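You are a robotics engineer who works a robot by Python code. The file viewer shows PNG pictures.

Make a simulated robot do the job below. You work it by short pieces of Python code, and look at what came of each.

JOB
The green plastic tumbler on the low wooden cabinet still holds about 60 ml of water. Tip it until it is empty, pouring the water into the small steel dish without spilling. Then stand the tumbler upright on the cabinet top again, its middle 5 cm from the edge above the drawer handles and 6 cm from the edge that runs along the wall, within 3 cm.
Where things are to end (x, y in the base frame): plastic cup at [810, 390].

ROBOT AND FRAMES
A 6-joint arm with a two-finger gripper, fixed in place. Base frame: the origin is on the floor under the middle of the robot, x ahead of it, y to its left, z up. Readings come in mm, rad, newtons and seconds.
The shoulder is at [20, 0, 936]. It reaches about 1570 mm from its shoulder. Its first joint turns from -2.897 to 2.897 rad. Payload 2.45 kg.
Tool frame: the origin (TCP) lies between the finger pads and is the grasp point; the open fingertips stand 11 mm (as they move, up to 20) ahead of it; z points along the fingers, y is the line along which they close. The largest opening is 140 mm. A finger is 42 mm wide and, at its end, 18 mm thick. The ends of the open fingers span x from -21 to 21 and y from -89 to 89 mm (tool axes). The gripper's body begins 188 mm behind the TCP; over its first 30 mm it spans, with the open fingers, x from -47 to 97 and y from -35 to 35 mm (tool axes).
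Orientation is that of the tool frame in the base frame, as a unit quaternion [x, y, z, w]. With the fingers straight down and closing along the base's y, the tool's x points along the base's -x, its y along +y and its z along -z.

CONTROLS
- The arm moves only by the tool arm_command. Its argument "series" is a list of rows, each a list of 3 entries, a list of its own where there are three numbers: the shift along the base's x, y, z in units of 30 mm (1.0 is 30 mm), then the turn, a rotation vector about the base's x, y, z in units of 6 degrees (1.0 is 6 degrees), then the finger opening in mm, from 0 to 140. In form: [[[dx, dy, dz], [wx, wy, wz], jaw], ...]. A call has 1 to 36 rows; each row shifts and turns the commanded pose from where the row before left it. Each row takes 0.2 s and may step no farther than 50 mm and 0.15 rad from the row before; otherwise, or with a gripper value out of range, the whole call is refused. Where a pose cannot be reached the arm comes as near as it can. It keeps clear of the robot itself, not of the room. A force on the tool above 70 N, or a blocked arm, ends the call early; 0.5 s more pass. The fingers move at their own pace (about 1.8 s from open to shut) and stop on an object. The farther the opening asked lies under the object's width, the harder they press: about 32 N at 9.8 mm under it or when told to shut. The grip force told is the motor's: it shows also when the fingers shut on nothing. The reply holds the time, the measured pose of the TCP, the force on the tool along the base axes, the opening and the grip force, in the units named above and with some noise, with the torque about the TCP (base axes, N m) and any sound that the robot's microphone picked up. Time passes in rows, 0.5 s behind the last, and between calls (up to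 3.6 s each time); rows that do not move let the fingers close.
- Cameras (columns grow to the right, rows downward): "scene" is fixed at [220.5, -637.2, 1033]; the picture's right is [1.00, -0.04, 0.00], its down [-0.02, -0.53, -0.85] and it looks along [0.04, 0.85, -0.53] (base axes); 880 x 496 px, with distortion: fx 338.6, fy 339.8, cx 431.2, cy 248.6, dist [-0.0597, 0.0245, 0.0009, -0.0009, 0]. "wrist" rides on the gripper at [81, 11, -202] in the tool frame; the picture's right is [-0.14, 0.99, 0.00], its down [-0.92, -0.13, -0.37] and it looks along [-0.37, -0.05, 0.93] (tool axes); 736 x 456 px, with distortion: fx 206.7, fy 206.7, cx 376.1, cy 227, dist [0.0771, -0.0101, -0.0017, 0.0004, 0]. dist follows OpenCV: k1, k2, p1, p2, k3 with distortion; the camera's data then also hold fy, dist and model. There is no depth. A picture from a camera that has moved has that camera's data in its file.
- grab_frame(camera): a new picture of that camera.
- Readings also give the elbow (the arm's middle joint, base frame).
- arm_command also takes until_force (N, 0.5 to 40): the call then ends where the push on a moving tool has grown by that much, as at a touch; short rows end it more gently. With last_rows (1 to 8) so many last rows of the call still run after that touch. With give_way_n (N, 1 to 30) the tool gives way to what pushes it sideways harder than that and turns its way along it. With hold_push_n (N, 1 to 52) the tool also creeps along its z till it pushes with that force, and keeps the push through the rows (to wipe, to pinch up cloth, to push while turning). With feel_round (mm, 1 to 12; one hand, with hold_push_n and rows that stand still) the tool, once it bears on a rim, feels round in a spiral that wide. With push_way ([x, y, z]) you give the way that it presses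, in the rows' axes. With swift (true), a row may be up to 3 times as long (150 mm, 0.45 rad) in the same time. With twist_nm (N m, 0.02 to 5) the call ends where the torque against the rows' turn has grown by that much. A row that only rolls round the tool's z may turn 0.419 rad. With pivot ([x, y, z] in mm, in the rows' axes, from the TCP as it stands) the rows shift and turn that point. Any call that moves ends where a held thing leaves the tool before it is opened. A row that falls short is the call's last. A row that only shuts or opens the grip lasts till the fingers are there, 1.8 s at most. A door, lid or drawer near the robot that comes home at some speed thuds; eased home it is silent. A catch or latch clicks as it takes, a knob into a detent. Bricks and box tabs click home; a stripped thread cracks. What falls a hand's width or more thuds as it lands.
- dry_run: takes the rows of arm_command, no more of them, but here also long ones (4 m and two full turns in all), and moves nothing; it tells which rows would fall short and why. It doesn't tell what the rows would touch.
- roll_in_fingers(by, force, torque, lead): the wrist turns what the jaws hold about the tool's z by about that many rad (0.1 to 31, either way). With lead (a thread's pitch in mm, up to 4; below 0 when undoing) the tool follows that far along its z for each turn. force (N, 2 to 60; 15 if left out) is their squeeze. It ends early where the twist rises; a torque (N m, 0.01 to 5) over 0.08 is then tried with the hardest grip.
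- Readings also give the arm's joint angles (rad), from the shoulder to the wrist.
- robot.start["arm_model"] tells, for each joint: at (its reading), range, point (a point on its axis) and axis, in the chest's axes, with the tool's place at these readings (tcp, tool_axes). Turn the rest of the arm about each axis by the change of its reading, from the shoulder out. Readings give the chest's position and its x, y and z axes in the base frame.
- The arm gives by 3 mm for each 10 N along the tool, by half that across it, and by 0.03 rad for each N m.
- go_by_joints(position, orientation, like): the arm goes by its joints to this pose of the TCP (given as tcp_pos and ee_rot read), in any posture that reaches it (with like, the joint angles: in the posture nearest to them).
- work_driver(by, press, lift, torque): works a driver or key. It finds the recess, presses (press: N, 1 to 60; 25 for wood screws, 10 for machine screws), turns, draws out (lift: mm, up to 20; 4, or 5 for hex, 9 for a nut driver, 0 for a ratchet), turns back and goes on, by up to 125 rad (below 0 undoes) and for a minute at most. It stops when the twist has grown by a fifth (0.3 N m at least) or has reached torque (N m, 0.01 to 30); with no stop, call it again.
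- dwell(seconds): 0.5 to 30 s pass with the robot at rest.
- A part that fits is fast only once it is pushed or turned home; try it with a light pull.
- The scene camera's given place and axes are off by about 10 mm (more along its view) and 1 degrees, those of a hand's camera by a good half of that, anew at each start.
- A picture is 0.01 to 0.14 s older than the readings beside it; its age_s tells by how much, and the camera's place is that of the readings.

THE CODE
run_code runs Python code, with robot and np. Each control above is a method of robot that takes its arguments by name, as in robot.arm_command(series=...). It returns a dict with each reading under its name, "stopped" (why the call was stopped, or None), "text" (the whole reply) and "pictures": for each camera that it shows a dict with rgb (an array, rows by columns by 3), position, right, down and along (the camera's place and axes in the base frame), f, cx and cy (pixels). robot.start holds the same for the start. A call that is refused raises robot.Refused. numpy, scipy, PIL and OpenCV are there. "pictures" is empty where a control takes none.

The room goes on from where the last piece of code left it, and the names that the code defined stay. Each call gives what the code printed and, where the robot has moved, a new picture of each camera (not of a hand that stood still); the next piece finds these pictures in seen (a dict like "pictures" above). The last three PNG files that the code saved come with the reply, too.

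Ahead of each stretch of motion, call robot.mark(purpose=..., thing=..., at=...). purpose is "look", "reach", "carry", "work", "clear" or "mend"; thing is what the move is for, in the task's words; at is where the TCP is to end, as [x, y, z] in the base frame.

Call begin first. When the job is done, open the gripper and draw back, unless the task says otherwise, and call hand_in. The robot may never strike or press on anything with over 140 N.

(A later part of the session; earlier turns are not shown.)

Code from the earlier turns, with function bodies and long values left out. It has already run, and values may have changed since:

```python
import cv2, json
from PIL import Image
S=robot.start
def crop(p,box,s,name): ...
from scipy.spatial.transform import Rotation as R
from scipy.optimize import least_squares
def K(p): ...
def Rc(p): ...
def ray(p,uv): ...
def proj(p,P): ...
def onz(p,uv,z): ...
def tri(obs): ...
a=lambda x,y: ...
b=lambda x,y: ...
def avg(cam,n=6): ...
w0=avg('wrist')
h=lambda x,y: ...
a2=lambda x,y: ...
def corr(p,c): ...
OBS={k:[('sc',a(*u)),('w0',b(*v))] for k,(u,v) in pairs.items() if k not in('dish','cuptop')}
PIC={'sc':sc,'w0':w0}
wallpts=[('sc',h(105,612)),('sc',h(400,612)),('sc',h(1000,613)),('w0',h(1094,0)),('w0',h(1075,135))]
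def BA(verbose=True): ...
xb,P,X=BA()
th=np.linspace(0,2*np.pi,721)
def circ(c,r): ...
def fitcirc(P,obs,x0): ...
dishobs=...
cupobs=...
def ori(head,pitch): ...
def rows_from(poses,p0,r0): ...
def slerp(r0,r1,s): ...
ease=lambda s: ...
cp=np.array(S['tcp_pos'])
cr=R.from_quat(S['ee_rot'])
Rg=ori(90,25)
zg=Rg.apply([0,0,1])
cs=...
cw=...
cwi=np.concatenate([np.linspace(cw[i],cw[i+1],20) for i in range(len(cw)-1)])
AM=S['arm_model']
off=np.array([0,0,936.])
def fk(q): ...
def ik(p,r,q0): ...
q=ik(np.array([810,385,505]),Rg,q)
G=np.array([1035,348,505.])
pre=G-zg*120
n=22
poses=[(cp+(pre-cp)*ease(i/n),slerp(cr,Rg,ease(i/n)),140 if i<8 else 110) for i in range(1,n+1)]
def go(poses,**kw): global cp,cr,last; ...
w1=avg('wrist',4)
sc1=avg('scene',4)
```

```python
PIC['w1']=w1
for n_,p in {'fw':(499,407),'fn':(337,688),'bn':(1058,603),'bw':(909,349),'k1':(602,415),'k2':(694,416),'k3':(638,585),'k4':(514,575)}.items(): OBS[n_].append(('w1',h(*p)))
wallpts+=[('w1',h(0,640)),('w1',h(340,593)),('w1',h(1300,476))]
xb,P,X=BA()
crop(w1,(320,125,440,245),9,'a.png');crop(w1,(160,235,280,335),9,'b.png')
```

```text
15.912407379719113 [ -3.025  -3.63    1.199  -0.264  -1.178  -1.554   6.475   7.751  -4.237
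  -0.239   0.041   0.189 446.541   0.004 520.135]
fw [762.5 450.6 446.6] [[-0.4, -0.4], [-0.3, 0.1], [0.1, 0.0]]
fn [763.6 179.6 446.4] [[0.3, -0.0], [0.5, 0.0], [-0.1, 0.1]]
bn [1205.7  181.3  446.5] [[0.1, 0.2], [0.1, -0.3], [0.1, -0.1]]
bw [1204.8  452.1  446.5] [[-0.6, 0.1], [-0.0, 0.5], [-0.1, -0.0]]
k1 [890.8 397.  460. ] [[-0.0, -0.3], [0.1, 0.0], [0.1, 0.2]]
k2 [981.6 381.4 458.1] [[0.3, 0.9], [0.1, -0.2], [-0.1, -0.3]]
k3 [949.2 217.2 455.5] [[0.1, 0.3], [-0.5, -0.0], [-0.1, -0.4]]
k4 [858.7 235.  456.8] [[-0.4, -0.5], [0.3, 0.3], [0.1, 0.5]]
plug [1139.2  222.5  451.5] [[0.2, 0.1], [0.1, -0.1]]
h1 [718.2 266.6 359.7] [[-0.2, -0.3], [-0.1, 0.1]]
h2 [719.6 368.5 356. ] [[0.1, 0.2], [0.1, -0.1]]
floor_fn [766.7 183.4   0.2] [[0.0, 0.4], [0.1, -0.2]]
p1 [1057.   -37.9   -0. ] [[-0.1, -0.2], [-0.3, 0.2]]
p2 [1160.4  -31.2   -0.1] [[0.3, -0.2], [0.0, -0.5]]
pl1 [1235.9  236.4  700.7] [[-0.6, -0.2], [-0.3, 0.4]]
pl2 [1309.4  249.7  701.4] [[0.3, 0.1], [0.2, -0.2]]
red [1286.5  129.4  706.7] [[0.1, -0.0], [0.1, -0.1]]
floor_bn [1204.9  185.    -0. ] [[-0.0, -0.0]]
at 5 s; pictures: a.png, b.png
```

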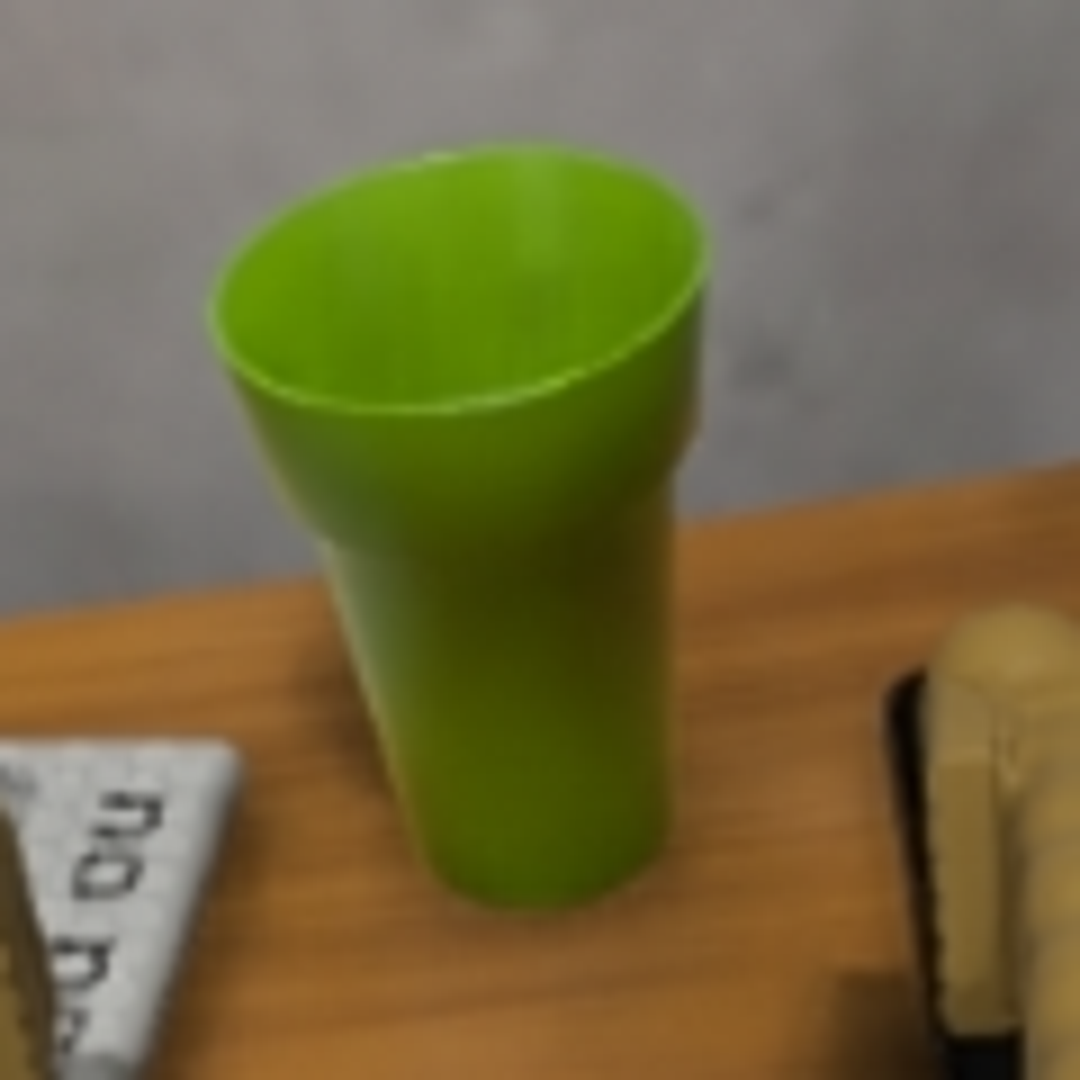

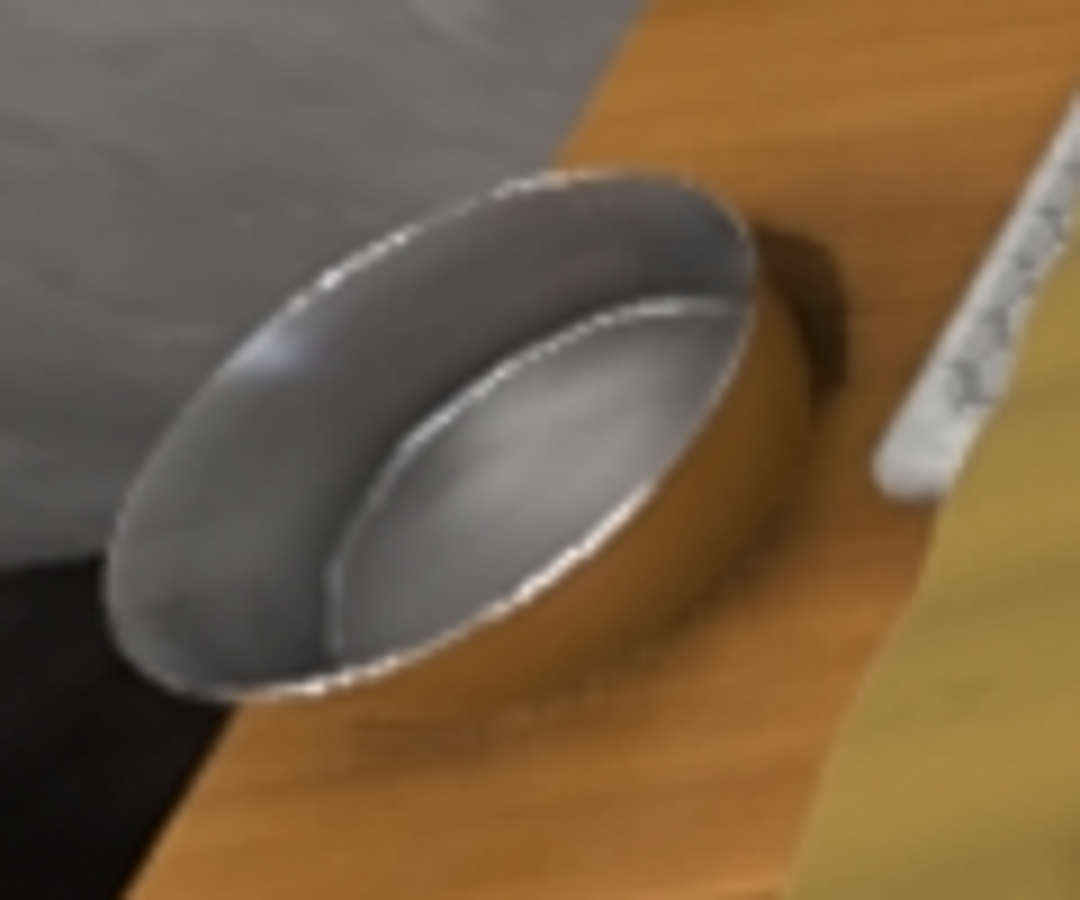

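```python
c1=lambda x,y:(320+x/9-.5,125+y/9-.5);c2=lambda x,y:(160+x/9-.5,235+y/9-.5)
cupobs.append(('w1',[c1(*p) for p in[(213,320),(245,250),(330,188),(440,155),(530,146),(630,165),(690,205),(707,250),(680,305),(620,355),(550,386),(480,404),(390,411),(300,397),(240,365)]]))
dishobs.append(('w1',[c2(*p) for p in[(107,590),(125,510),(200,395),(328,280),(400,237),(520,187),(620,174),(700,190),(750,245),(745,330),(700,420),(635,505),(530,590),(400,660),(310,688),(220,697),(140,665)]]))
print('dish',fitcirc(P,dishobs,[800,245,477,42]),'cup',fitcirc(P,cupobs,[1040,358,566,40]))
for p in[(425,860),(470,897),(540,910),(610,893),(665,845)]: print(onz(P['w1'],c1(*p),446.5))
crop(w1,(295,180,455,270),9,'a.png');crop(w0,(275,180,475,270),7,'b.png')
```

```text
dish (array([802.2, 245.4, 477.4,  43. ]), np.float64(0.98)) cup (array([1043.3,  360.1,  566.7,   39. ]), np.float64(0.83))
[1017.888  351.533  446.5  ]
[1026.635  339.463  446.5  ]
[1040.285  333.43   446.5  ]
[1054.33  335.52  446.5 ]
[1066.483  346.701  446.5  ]
at 5 s; pictures: a.png, b.png
```

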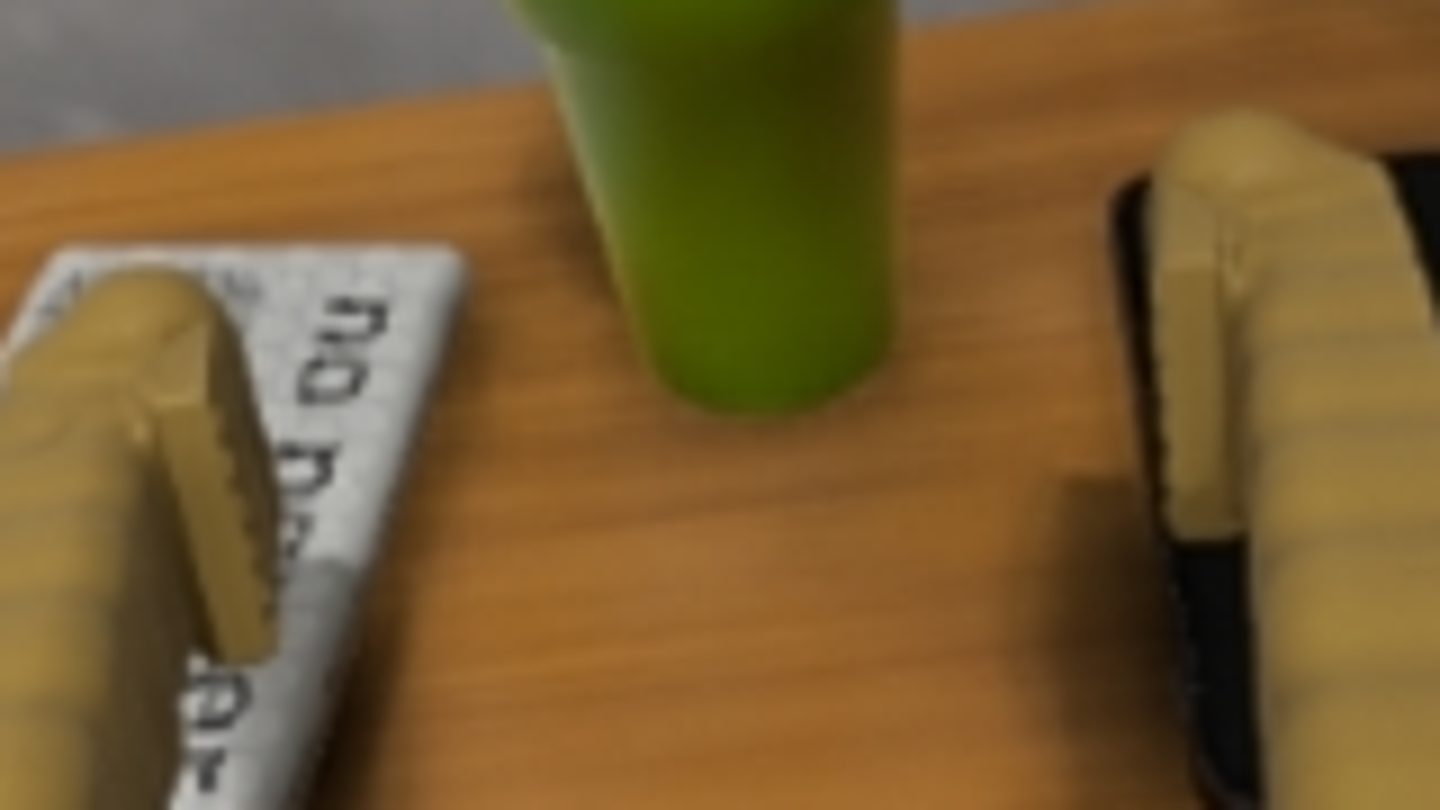

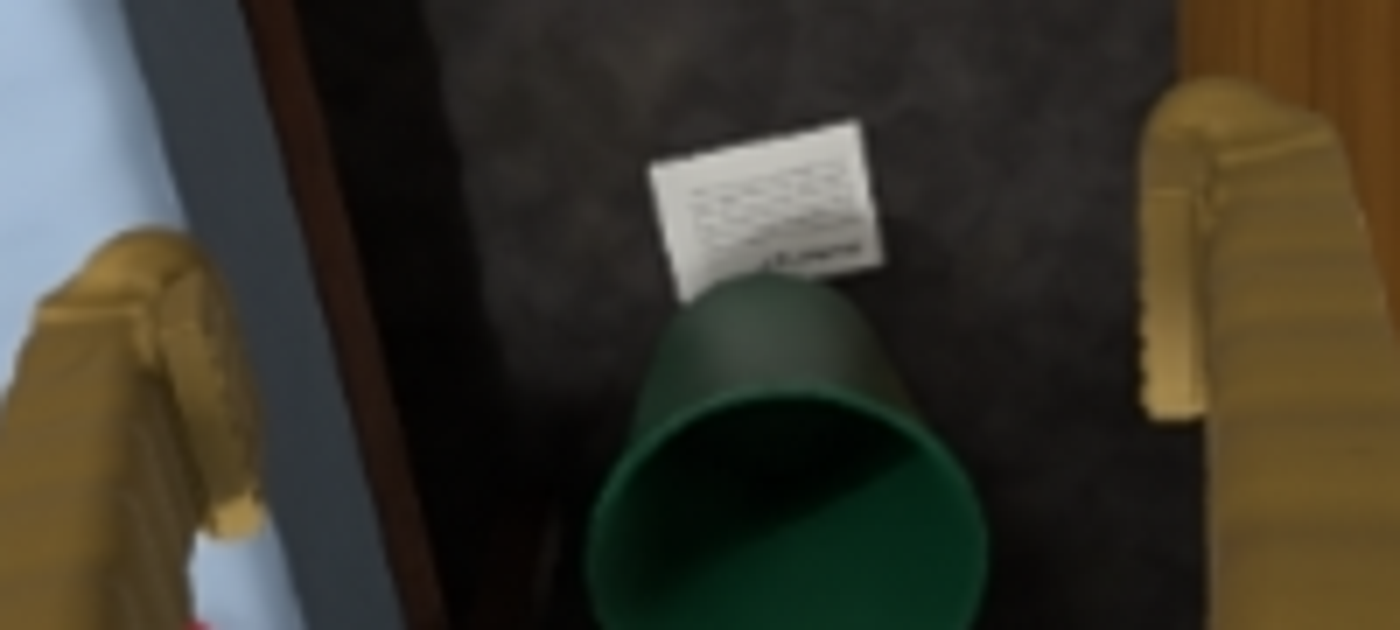

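```python
c3=lambda x,y:(295+x/9-.5,180+y/9-.5)
Tp=np.array(last['tcp_pos']);Tr=R.from_quat(last['ee_rot'])
for nm,p in(('raw',w1),('fit',P['w1'])):
  for L,Rr in(((205,400),(1170,268)),((268,658),(1178,540))):
    o,dl=ray(p,c3(*L));_,dr=ray(p,c3(*Rr));o=Tr.inv().apply(o-Tp);dl=Tr.inv().apply(dl);dr=Tr.inv().apply(dr)
    t=np.linalg.lstsq(np.c_[-dl,dr],[0,112,0],rcond=None)[0];print(nm,o+dl*t[0],o+dr*t[1])
# profile from silhouette
C=np.array([1043.3,360.1])
def prof(p,uv):
    o,d=ray(p,uv);t=(C-o[:2])@d[:2]/(d[:2]@d[:2]);Q=o+d*t;return round(Q[2]-446.5),round(float(np.linalg.norm(Q[:2]-C)),1)
print([prof(P['w1'],c1(*p)) for p in[(420,850),(390,745),(355,640),(325,550),(295,510),(255,430),(225,365)]])
print([prof(P['w1'],c1(*p)) for p in[(672,820),(675,700),(674,580),(673,480),(695,435),(702,350),(708,270)]])
print([prof(P['sc'],a(*p)) for p in[(612,335),(625,295),(637,260),(643,243),(641,228),(646,195),(695,365),(715,325),(735,285),(748,263),(760,256),(778,220)]])
```

```text
raw [ 13.265 -58.998   1.108] [14.051 52.996  1.368]
raw [-21.155 -59.654   1.596] [-20.356  52.339   1.994]
fit [  6.089 -53.249  -5.864] [ 6.55  58.749 -5.71 ]
fit [-28.337 -54.007  -5.511] [-27.847  57.99   -5.264]
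[(-2, 26.9), (28, 27.9), (54, 29.7), (75, 31.1), (84, 34.4), (101, 37.5), (114, 39.4)]
[(-5, 25.7), (27, 28.4), (56, 30.0), (77, 31.1), (86, 35.3), (102, 37.3), (116, 38.9)]
[(7, 25.1), (38, 26.9), (66, 28.1), (79, 28.6), (89, 33.1), (113, 37.7), (3, 29.3), (36, 30.6), (67, 31.9), (85, 33.6), (92, 38.3), (119, 39.4)]
at 5 s; pictures: none, as the robot has not moved
```

```python
PADS=[(w1,Tp,Tr,[((1,-1),c3(205,400)),((1,1),c3(1170,268)),((-1,-1),c3(268,658)),((-1,1),c3(1178,540))])]
def BA2(verbose=True,rs=.15):
    names=list(OBS);wn=[k for k in PIC if k[0]=='w'];m=18+3*len(wn)
    X0=[tri([(PIC[c],uv) for c,uv in OBS[n]])[0] if len(OBS[n])>1 else onz(PIC[OBS[n][0][0]],OBS[n][0][1],0) for n in names]
    def unpack(x):
        P={k:corr(v,x[:6] if k.startswith('sc') else x[6:12]+np.r_[0,0,0,x[18+3*wn.index(k):21+3*wn.index(k)]]) for k,v in PIC.items()}
        return P,dict(zip(names,x[m:].reshape(-1,3)))
    def res(x):
        P,X=unpack(x);H,psi,wy=x[12:15]
        r=list(x[:6]/[7,7,12,1,1,1])+list(x[6:12]/[4,4,6,.5,.5,.5])+list(x[18:m]/rs)+[(x[16]-56)/.7]
        for p,tp,tr,l in PADS:
            pc=corr(p,x[6:12])
            for (sx,sy),uv in l: r+=list((proj(pc,tp+tr.apply([sx*x[15],sy*x[16],x[17]]))[0]-uv)/.7)
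        for n in names:
            for c,uv in OBS[n]: r+=list((proj(P[c],X[n])[0]-uv)/.5)
        for n in('fw','fn','bn','bw'): r.append((X[n][2]-H)/.5)
        for n in('p1','p2','floor_fn','floor_bn'): r.append(X[n][2]/1)
        ex=np.array([np.cos(psi),np.sin(psi),0]);ey=np.array([-np.sin(psi),np.cos(psi),0])
        r+=[(X['fw']-X['fn'])@ex,(X['bw']-X['bn'])@ex,(X['fw']-X['bw'])@ey,(X['fn']-X['bn'])@ey,(X['floor_fn']-X['floor_bn'])@ey,(X['floor_fn']-X['fn'])@ey/5,(X['floor_fn']-X['fn'])@ex/5]
        r+=list((proj(P['sc'],[20,0,936])[0]-h(628,207))/1.5)
        for c,uv in wallpts: r.append((onz(P[c],uv,0)@ey-wy)/8)
        return np.array(r)
    s=least_squares(res,np.r_[np.zeros(12),450,0,515,17,56,0,np.zeros(3*len(wn)),np.ravel(X0)],loss='soft_l1',f_scale=2,x_scale='jac')
    P,X=unpack(s.x)
    print(s.cost,s.x[:m])
    if verbose:
        for n in names[:8]: print(n,X[n].round(1),[(proj(P[c],X[n])[0]-uv).round(1).tolist() for c,uv in OBS[n]])
    return s.x,P,X
for rs in(.05,.3):
    xb,P,X=BA2(rs=rs)
    print('dish',fitcirc(P,dishobs,[800,245,477,42]),'cup',fitcirc(P,cupobs,[1040,358,566,40]))
```

```text
31.622570670073618 [ -7.229  -5.99   -3.265  -0.303  -1.128  -1.645   2.138   4.485 -10.672
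  -0.466   0.125   0.181 452.046   0.005 519.016  16.019  52.748 -23.746
  -0.002   0.016   0.032  -0.017  -0.004  -0.034]
fw [758.7 447.8 452. ] [[-0.5, -0.6], [-0.1, 0.1], [-0.1, -0.0]]
fn [759.8 176.7 452. ] [[0.2, -0.2], [0.6, -0.1], [0.2, 0.4]]
bn [1203.4  179.   452.1] [[0.3, 0.1], [0.0, -0.2], [-0.1, -0.1]]
bw [1201.9  450.2  452.1] [[-0.6, -0.0], [-0.3, 0.5], [-0.1, -0.1]]
k1 [887.2 394.6 465.2] [[-0.1, -0.5], [0.1, 0.1], [0.0, 0.3]]
k2 [978.2 379.3 463.3] [[0.3, 0.8], [0.0, -0.1], [-0.1, -0.3]]
k3 [945.6 214.7 460.9] [[0.1, 0.1], [-0.4, -0.0], [-0.1, -0.3]]
k4 [855.  232.3 462.3] [[-0.5, -0.7], [0.5, 0.3], [0.1, 0.7]]
dish (array([798.2, 242.7, 483. ,  43. ]), np.float64(0.78)) cup (array([1039.8,  358.3,  572.4,   39. ]), np.float64(0.62))
27.05350117545005 [ -5.409  -4.126  -2.048  -0.172  -1.202  -1.733   2.655   1.803  -9.037
  -0.26    0.022   0.185 452.231   0.008 520.359  16.5    54.358 -14.968
  -0.358   0.345   0.177  -0.269   0.031  -0.233]
fw [758.8 450.1 452.2] [[-0.5, -0.5], [-0.3, -0.1], [-0.0, -0.2]]
fn [760.4 178.8 452.2] [[0.3, -0.2], [0.5, 0.1], [0.1, 0.2]]
bn [1204.3  182.5  452.2] [[0.3, 0.1], [0.3, 0.0], [-0.1, 0.1]]
bw [1202.2  453.7  452.3] [[-0.7, 0.1], [-0.3, 0.2], [0.1, -0.1]]
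k1 [887.4 397.  465.7] [[-0.1, -0.4], [0.0, 0.0], [0.0, 0.2]]
k2 [978.4 381.8 463.9] [[0.3, 0.8], [0.0, -0.1], [-0.1, -0.3]]
k3 [946.  217.5 460.8] [[-0.0, 0.2], [-0.3, 0.1], [-0.1, -0.3]]
k4 [855.3 234.8 462.2] [[-0.6, -0.6], [0.5, 0.3], [0.1, 0.7]]
dish (array([798.6, 244.9, 483. ,  43. ]), np.float64(0.8)) cup (array([1039.7,  360.4,  573.2,   39. ]), np.float64(0.64))
at 5 s; pictures: none, as the robot has not moved
```

```python
G=np.array([1040.5,357,500.])
robot.mark(purpose='reach',thing='green plastic tumbler',at=G.tolist())
n=9;p0=cp.copy()
go([(p0+(G-p0)*ease(i/n),Rg,92) for i in range(1,n+1)])
w2=avg('wrist',4);sc2=avg('scene',4);T2=(np.array(last['tcp_pos']),R.from_quat(last['ee_rot']))
crop(w2,(0,0,736,456),2,'a.png');crop(sc2,(600,180,760,280),8,'b.png');crop(w2,(290,100,450,280),6,'c.png')
```

```text
time_s: 7.2
tcp_pos: [1042.8, 358.1, 499.8]
ee_rot: [0.598, 0.597, 0.378, -0.379]
ft_force: [-0.1, -0.5, 0.5]
moment: [-0.01, 0.03, -0.03]
grip_width: 92.2
grasp_force: 0.1
joint angles: [-0.066, 1.306, 0.0, 1.267, 1.37, 1.173, 0.628]
elbow: [705.7, 46.3, 1077.7]
joints allow a turn about the tool's z of: [2.269, -3.491]
chest position: [1.7, -0.3, 936.6]
chest axes: [[1.0, 0.0, -0.0002], [0.0, 1.0, 0.0], [0.0002, 0.0, 1.0]]
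err [ 2.3  1.1 -0.2] [-0.294  0.112 -0.025]
at 7 s; pictures: scene, wrist, a.png, b.png, c.png
```

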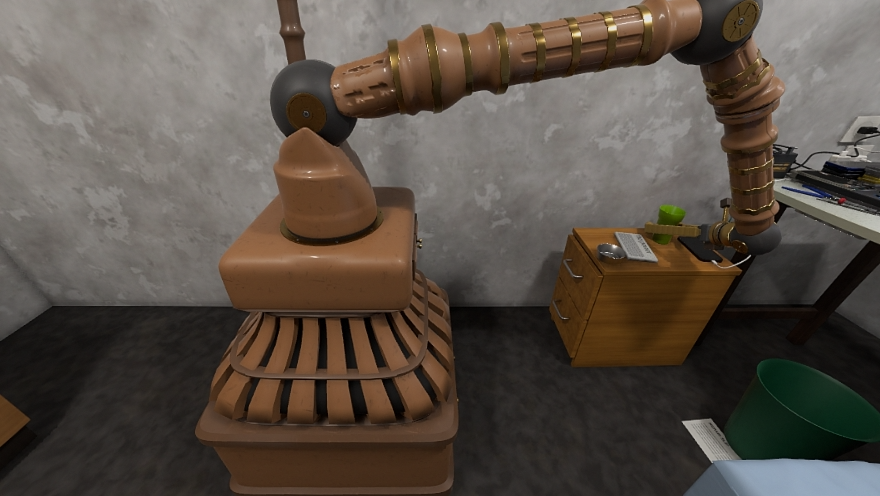

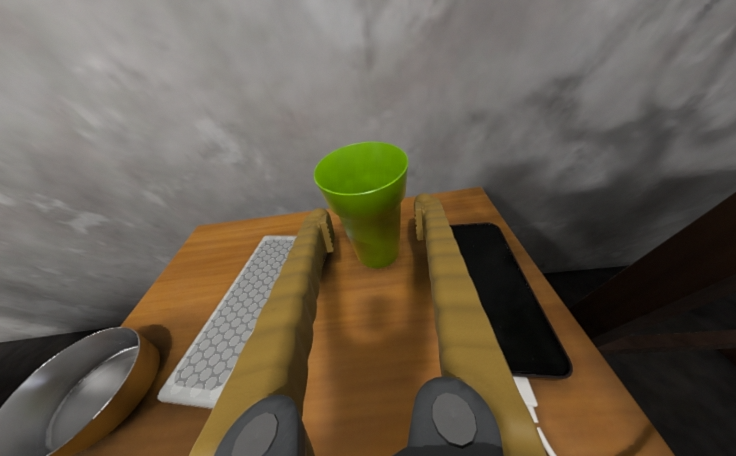

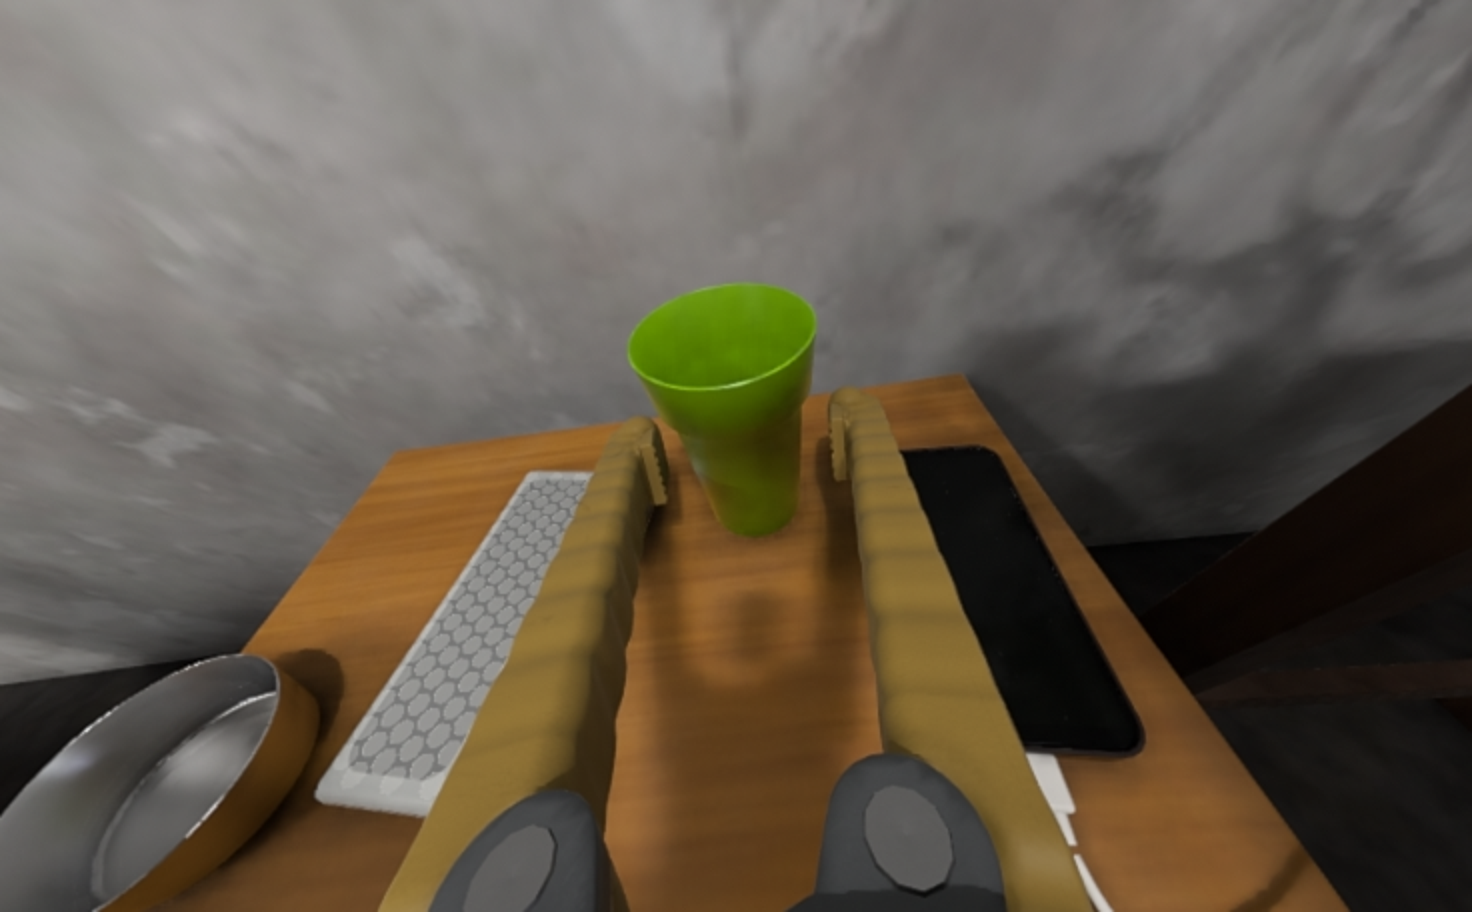

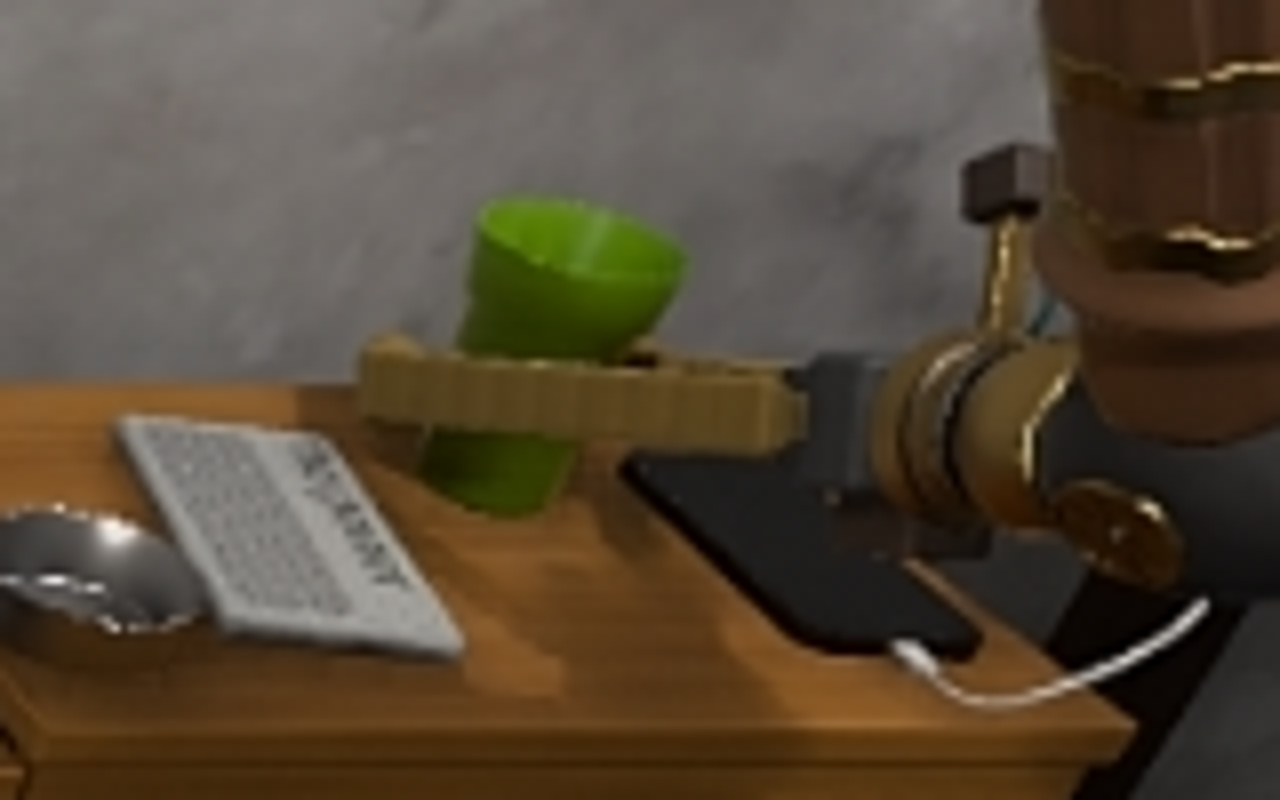

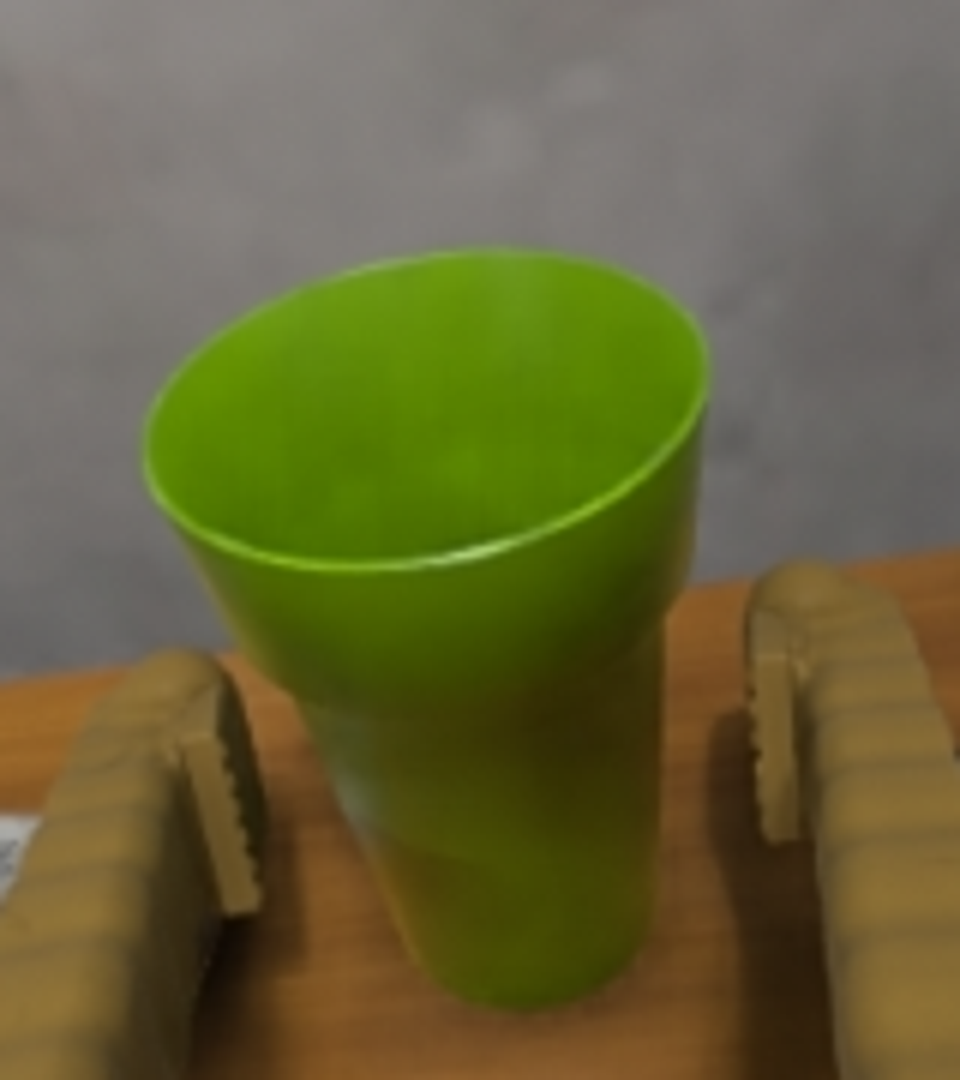

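```python
c4=lambda x,y:(290+x/6-.5,100+y/6-.5)
PIC['w2']=w2
for n_,p in {'fw':(394,451),'bw':(964,374),'k1':(528,471),'k4':(314,796)}.items(): OBS[n_].append(('w2',h(*p)))
PADS.append((w2,T2[0],T2[1],[((1,-1),c4(218,732)),((1,1),c4(755,655)),((-1,-1),c4(258,912)),((-1,1),c4(768,842))]))
cupobs.append(('w2',[c4(*p) for p in[(146,450),(165,390),(230,325),(320,281),(400,259),(500,250),(600,262),(675,303),(707,365),(690,425),(630,485),(560,524),(470,555),(380,568),(280,562),(205,536),(160,495)]]))
dishobs.append(('w2',[h(*p) for p in[(30,778),(100,719),(160,680),(230,655),(268,661),(279,690),(262,742),(225,798),(188,836),(140,880)]]))
xb,P,X=BA2(rs=.2)
D,_=fitcirc(P,dishobs,[800,245,477,42]);Cu,e=fitcirc(P,cupobs,[1040,358,566,40]);print(D,_,Cu,e)
print('rim rel tcp',Cu[:3]-T2[0])
print([onz(P['w2'],c4(*p),xb[12]) for p in[(425,970),(470,1003),(530,1010),(600,985),(648,930)]])
print(robot.grab_frame(camera='scene')['text'])
```

```text
109.1094335269515 [ -6.311  -4.989  -1.397  -0.172  -1.101  -1.642   2.369   2.424  -9.224
  -0.431   0.145   0.216 452.675   0.005 522.317  16.658  51.591 -18.365
  -0.151   0.155   0.246  -0.107   0.04   -0.13   -0.062  -0.029  -0.089]
fw [760.2 449.4 452.7] [[-0.4, -0.5], [-0.2, -0.1], [-0.2, -0.3], [0.2, 0.2]]
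fn [761.1 178.7 452.5] [[0.3, -0.3], [0.7, 0.1], [0.1, 0.2]]
bn [1204.2  181.   452.6] [[0.2, 0.0], [0.3, -0.1], [0.1, 0.1]]
bw [1203.3  451.5  452.8] [[-0.5, 0.1], [-0.4, 0.3], [0.4, -0.2], [-0.5, 0.0]]
k1 [888.5 396.2 466. ] [[-0.1, -0.4], [0.1, 0.0], [0.1, 0.1], [0.0, 0.1]]
k2 [979.2 380.4 464.3] [[0.3, 0.8], [0.0, -0.2], [-0.1, -0.4]]
k3 [946.6 216.5 461.4] [[-0.0, 0.1], [-0.2, 0.1], [-0.1, -0.2]]
k4 [856.3 233.4 463.1] [[-0.3, -0.7], [0.3, 0.5], [-0.1, 1.1], [0.0, -0.2]]
[799.7 244.1 483.3  43. ] 1.23 [1040.7  358.9  573.2   39.1] 0.71
rim rel tcp [-2.1  0.8 73.4]
[array([1018.785,  343.771,  452.675]), array([1027.814,  334.741,  452.675]), array([1039.647,  331.54 ,  452.675]), array([1053.872,  335.333,  452.675]), array([1064.905,  346.957,  452.675])]
taken
at 7 s; pictures: none, as the robot has not moved
```

```python
PADS.pop()
go([(G,Rg,51),(G,Rg,51)])
w3=avg('wrist',3);crop(w3,(290,100,450,280),6,'c.png')
```

```text
time_s: 8.8
tcp_pos: [1043.1, 356.4, 499.7]
ee_rot: [0.597, 0.597, 0.377, -0.38]
ft_force: [0.0, -0.6, 0.7]
mean force: [0.02, 0.01, -0.17]
moment: [-0.02, 0.02, -0.02]
grip_width: 62.3
grasp_force: 29.7
joint angles: [-0.066, 1.306, 0.0, 1.264, 1.37, 1.173, 0.63]
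elbow: [709.4, 43.9, 1074.3]
joints allow a turn about the tool's z of: [2.269, -3.491]
chest position: [1.7, -0.3, 936.6]
chest axes: [[1.0, 0.0, -0.0002], [0.0, 1.0, 0.0], [0.0002, 0.0, 1.0]]
err [ 2.6 -0.6 -0.3] [-0.25   0.205  0.131]
at 9 s; pictures: scene, wrist, c.png
```

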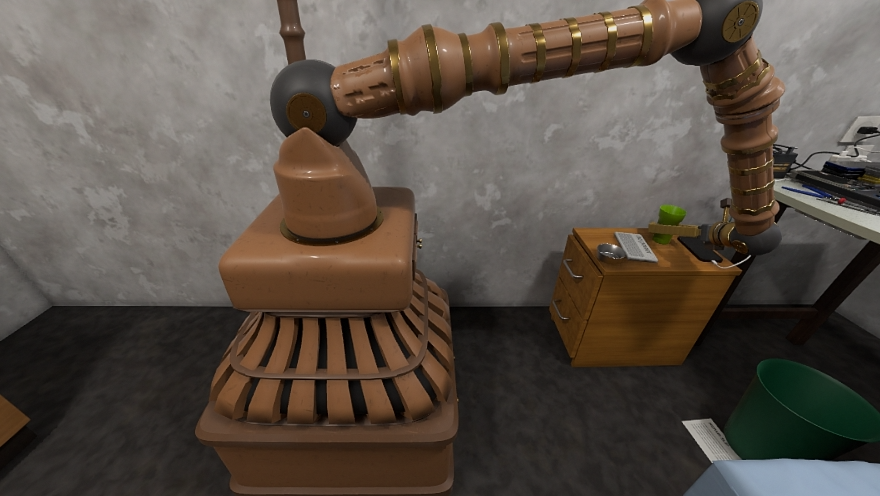

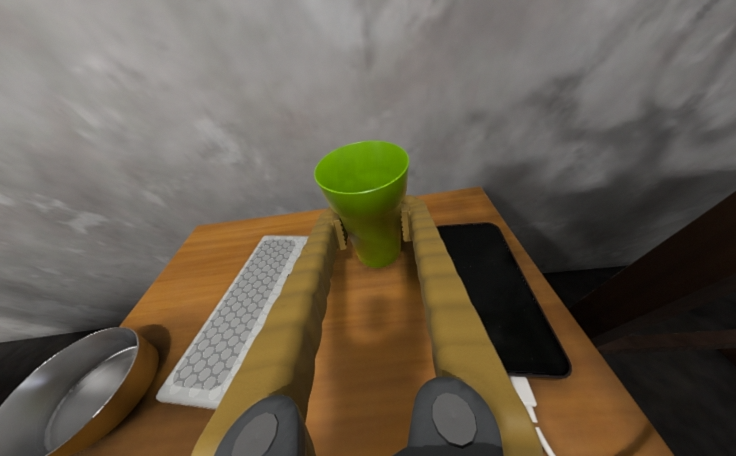

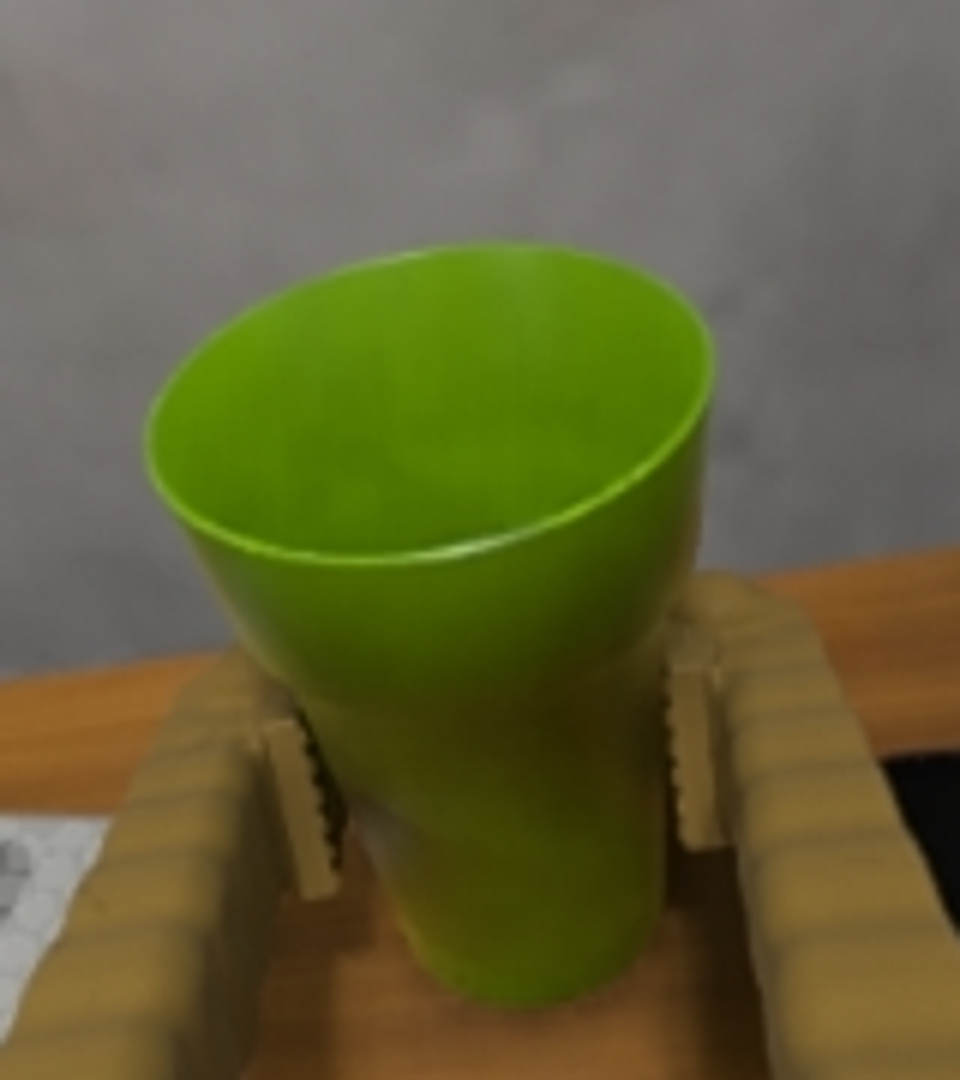

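```python
hs=np.arange(3,120.5,.5);rr=np.interp(hs,[0,77,86,120.5],[25,29.7,33.7,38])
def cap(t):
    t=np.radians(t);lev=np.minimum.accumulate((hs*np.cos(t)-rr*np.sin(t))[::-1]*-1)[::-1]*-1
    u=np.clip((hs*np.cos(t)-lev)/np.sin(t)/rr,-1,1);return (rr**2*(np.arccos(u)-u*np.sqrt(1-u*u))).sum()*.5/1000
print([(t,round(cap(t),1)) for t in range(50,125,4)])
lip_t=Rg.inv().apply([-39,2.5,73.5])
def tiltR(t): return R.from_rotvec([0,-np.radians(t),0])*Rg
def lippos(t): return np.array([np.interp(t,[45,60,80,100,120],[818,814,812,808,804]),244,np.interp(t,[45,55,62,70,80,90,100,120],[556,543,533,521,507,500,498,498])])
def pourpose(t): r=tiltR(t);return (lippos(t)-r.apply(lip_t),r,51)
fing=np.array([[x,-51,z] for x in(-21,21) for z in(19,0,-40,-80)]);bot=Rg.inv().apply([-27,2.5,-47])
for t in(45,55,62,70,80,90,105,120):
    p,r,_=pourpose(t);F=p+r.apply(fing);print(t,p.round(),F[F[:,2].argmin()].round(),(p+r.apply(bot)).round())
# carry path
p1,r1,_=pourpose(45);n=22;carry=[]
for i in range(1,n+1):
    s=i/n;sz=ease(min(1,s/.42));sx=ease(np.clip((s-.15)/.85,0,1));st=ease(np.clip((s-.4)/.6,0,1))
    p=G+(p1-G)*sx;p[2]=G[2]+55*sz+(p1[2]-G[2]-55)*st
    carry.append((p,tiltR(45*st),51))
for p,r,_ in carry[::2]: print(p.round(),(p+r.apply(bot)).round(),(p+r.apply(fing))[:,2].min().round())
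print(robot.dry_run(series=rows_from(carry+[pourpose(t) for t in range(52,125,7)],cp,cr))['text'])
```

```text
[(50, np.float64(181.6)), (54, np.float64(162.7)), (58, np.float64(140.8)), (62, np.float64(114.8)), (66, np.float64(85.9)), (70, np.float64(58.2)), (74, np.float64(33.6)), (78, np.float64(13.6)), (82, np.float64(4.1)), (86, np.float64(0.2)), (90, np.float64(0.0)), (94, np.float64(0.0)), (98, np.float64(0.0)), (102, np.float64(0.0)), (106, np.float64(0.0)), (110, np.float64(0.0)), (114, np.float64(0.0)), (118, np.float64(0.0)), (122, np.float64(0.0))]
45 [898. 241. 532.] [881. 250. 476.] [912. 244. 479.]
55 [898. 242. 533.] [891. 250. 475.] [921. 244. 484.]
62 [897. 242. 533.] [897. 250. 475.] [926. 244. 487.]
70 [895. 242. 533.] [903. 250. 475.] [930. 244. 491.]
80 [891. 242. 533.] [909. 250. 478.] [933. 244. 498.]
90 [884. 242. 539.] [911. 250. 488.] [930. 244. 512.]
105 [868. 242. 555.] [830. 178. 492.] [920. 244. 541.]
120 [848. 242. 569.] [828. 178. 498.] [902. 244. 569.]
[1040.  357.  502.] [1014.  360.  455.] 475.0
[1040.  357.  514.] [1014.  360.  467.] 487.0
[1037.  354.  531.] [1010.  357.  484.] 504.0
[1026.  345.  547.] [999. 348. 500.] 520.0
[1009.  331.  555.] [982. 334. 508.] 528.0
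[988. 314. 553.] [964. 317. 505.] 523.0
[965. 296. 549.] [947. 299. 498.] 513.0
[943. 278. 544.] [934. 280. 491.] 501.0
[923. 262. 539.] [923. 264. 485.] 490.0
[907. 249. 535.] [916. 252. 481.] 482.0
[899. 242. 532.] [912. 245. 479.] 477.0
every row is in reach
at 9 s; pictures: scene, wrist
```

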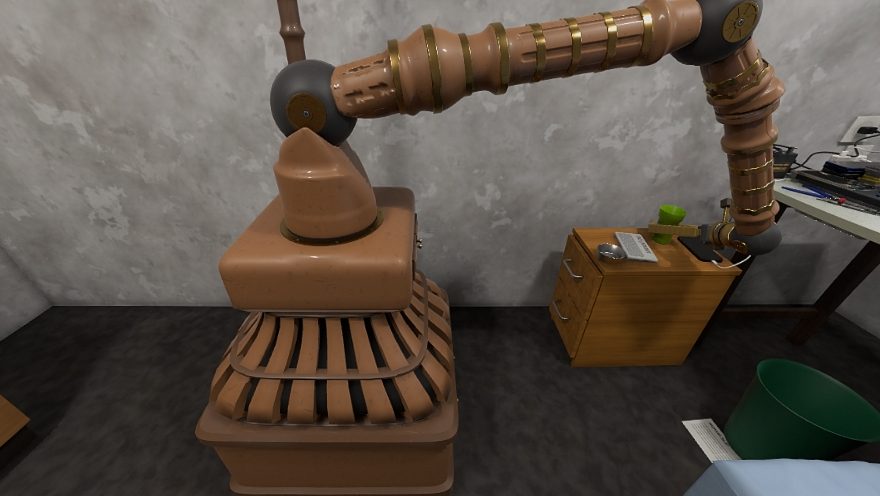

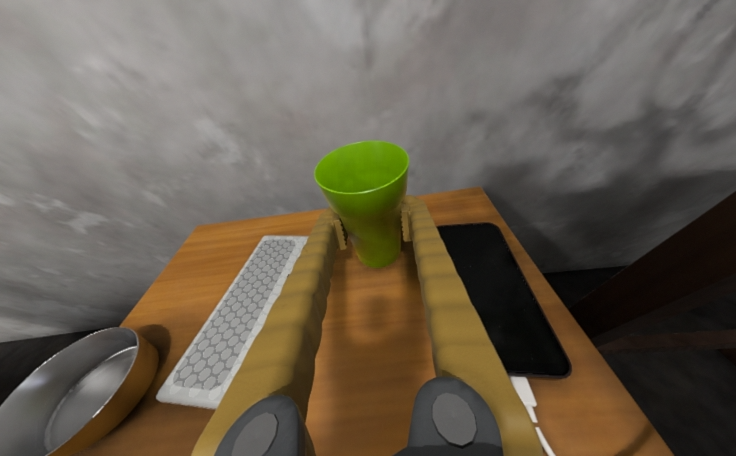

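```python
def lippos(t): return np.array([np.interp(t,[45,60,80,100,120],[818,814,812,808,804]),244,np.interp(t,[45,55,62,70,80,90,100,120],[564,549,538,526,512,504,501,501])])
p1,r1,_=pourpose(45);n=20;carry=[]
for i in range(1,n+1):
    s=i/n;sz=ease(min(1,s/.42));sx=ease(np.clip((s-.15)/.85,0,1));st=ease(np.clip((s-.4)/.6,0,1))
    p=G+(p1-G)*sx;p[2]=G[2]+52*sz+(p1[2]-G[2]-52)*st
    carry.append((p,tiltR(45*st),51))
robot.mark(purpose='carry',thing='green plastic tumbler',at=p1.tolist())
go(carry)
w4=avg('wrist',4);sc4=avg('scene',4);T4=(np.array(last['tcp_pos']),R.from_quat(last['ee_rot']))
def overlay(p,cx,box,s,name,T):
    pc=corr(p,cx);im=Image.fromarray(np.asarray(p['rgb'],dtype=np.uint8)).crop(box);im=np.array(im.resize((im.width*s,im.height*s),Image.BICUBIC))
    rim=T[0]+T[1].apply(Rg.inv().apply(circ([0,2.5,73.5],39)))
    for Cc,col in((rim,(255,0,0)),(circ(D[:3],D[3]),(0,0,255))):
        for u in (proj(pc,Cc[::15])+.5-box[:2])*s: cv2.circle(im,(int(u[0]),int(u[1])),2,col,-1)
    Image.fromarray(im).save(name)
overlay(w4,xb[6:12],(180,80,480,330),4,'a.png',T4);overlay(sc4,xb[:6],(550,180,730,300),7,'b.png',T4)
```

```text
time_s: 13.4
tcp_pos: [899.3, 241.1, 540.6]
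ee_rot: [0.407, 0.695, 0.58, -0.123]
ft_force: [-0.4, 0.0, -0.3]
moment: [0.01, 0.05, 0.01]
grip_width: 62.3
grasp_force: 30.0
joint angles: [0.061, 1.157, 0.0, 1.845, 1.785, 1.237, -0.691]
elbow: [680.7, -40.8, 1175.7]
joints allow a turn about the tool's z of: [3.665, -2.269]
chest position: [1.6, -0.3, 936.6]
chest axes: [[1.0, 0.0, -0.0002], [0.0, 1.0, 0.0], [0.0002, 0.0, 1.0]]
err [ 1.75  -0.4    0.995] [ 0.142  0.095 -0.173]
at 13 s; pictures: scene, wrist, a.png, b.png
```

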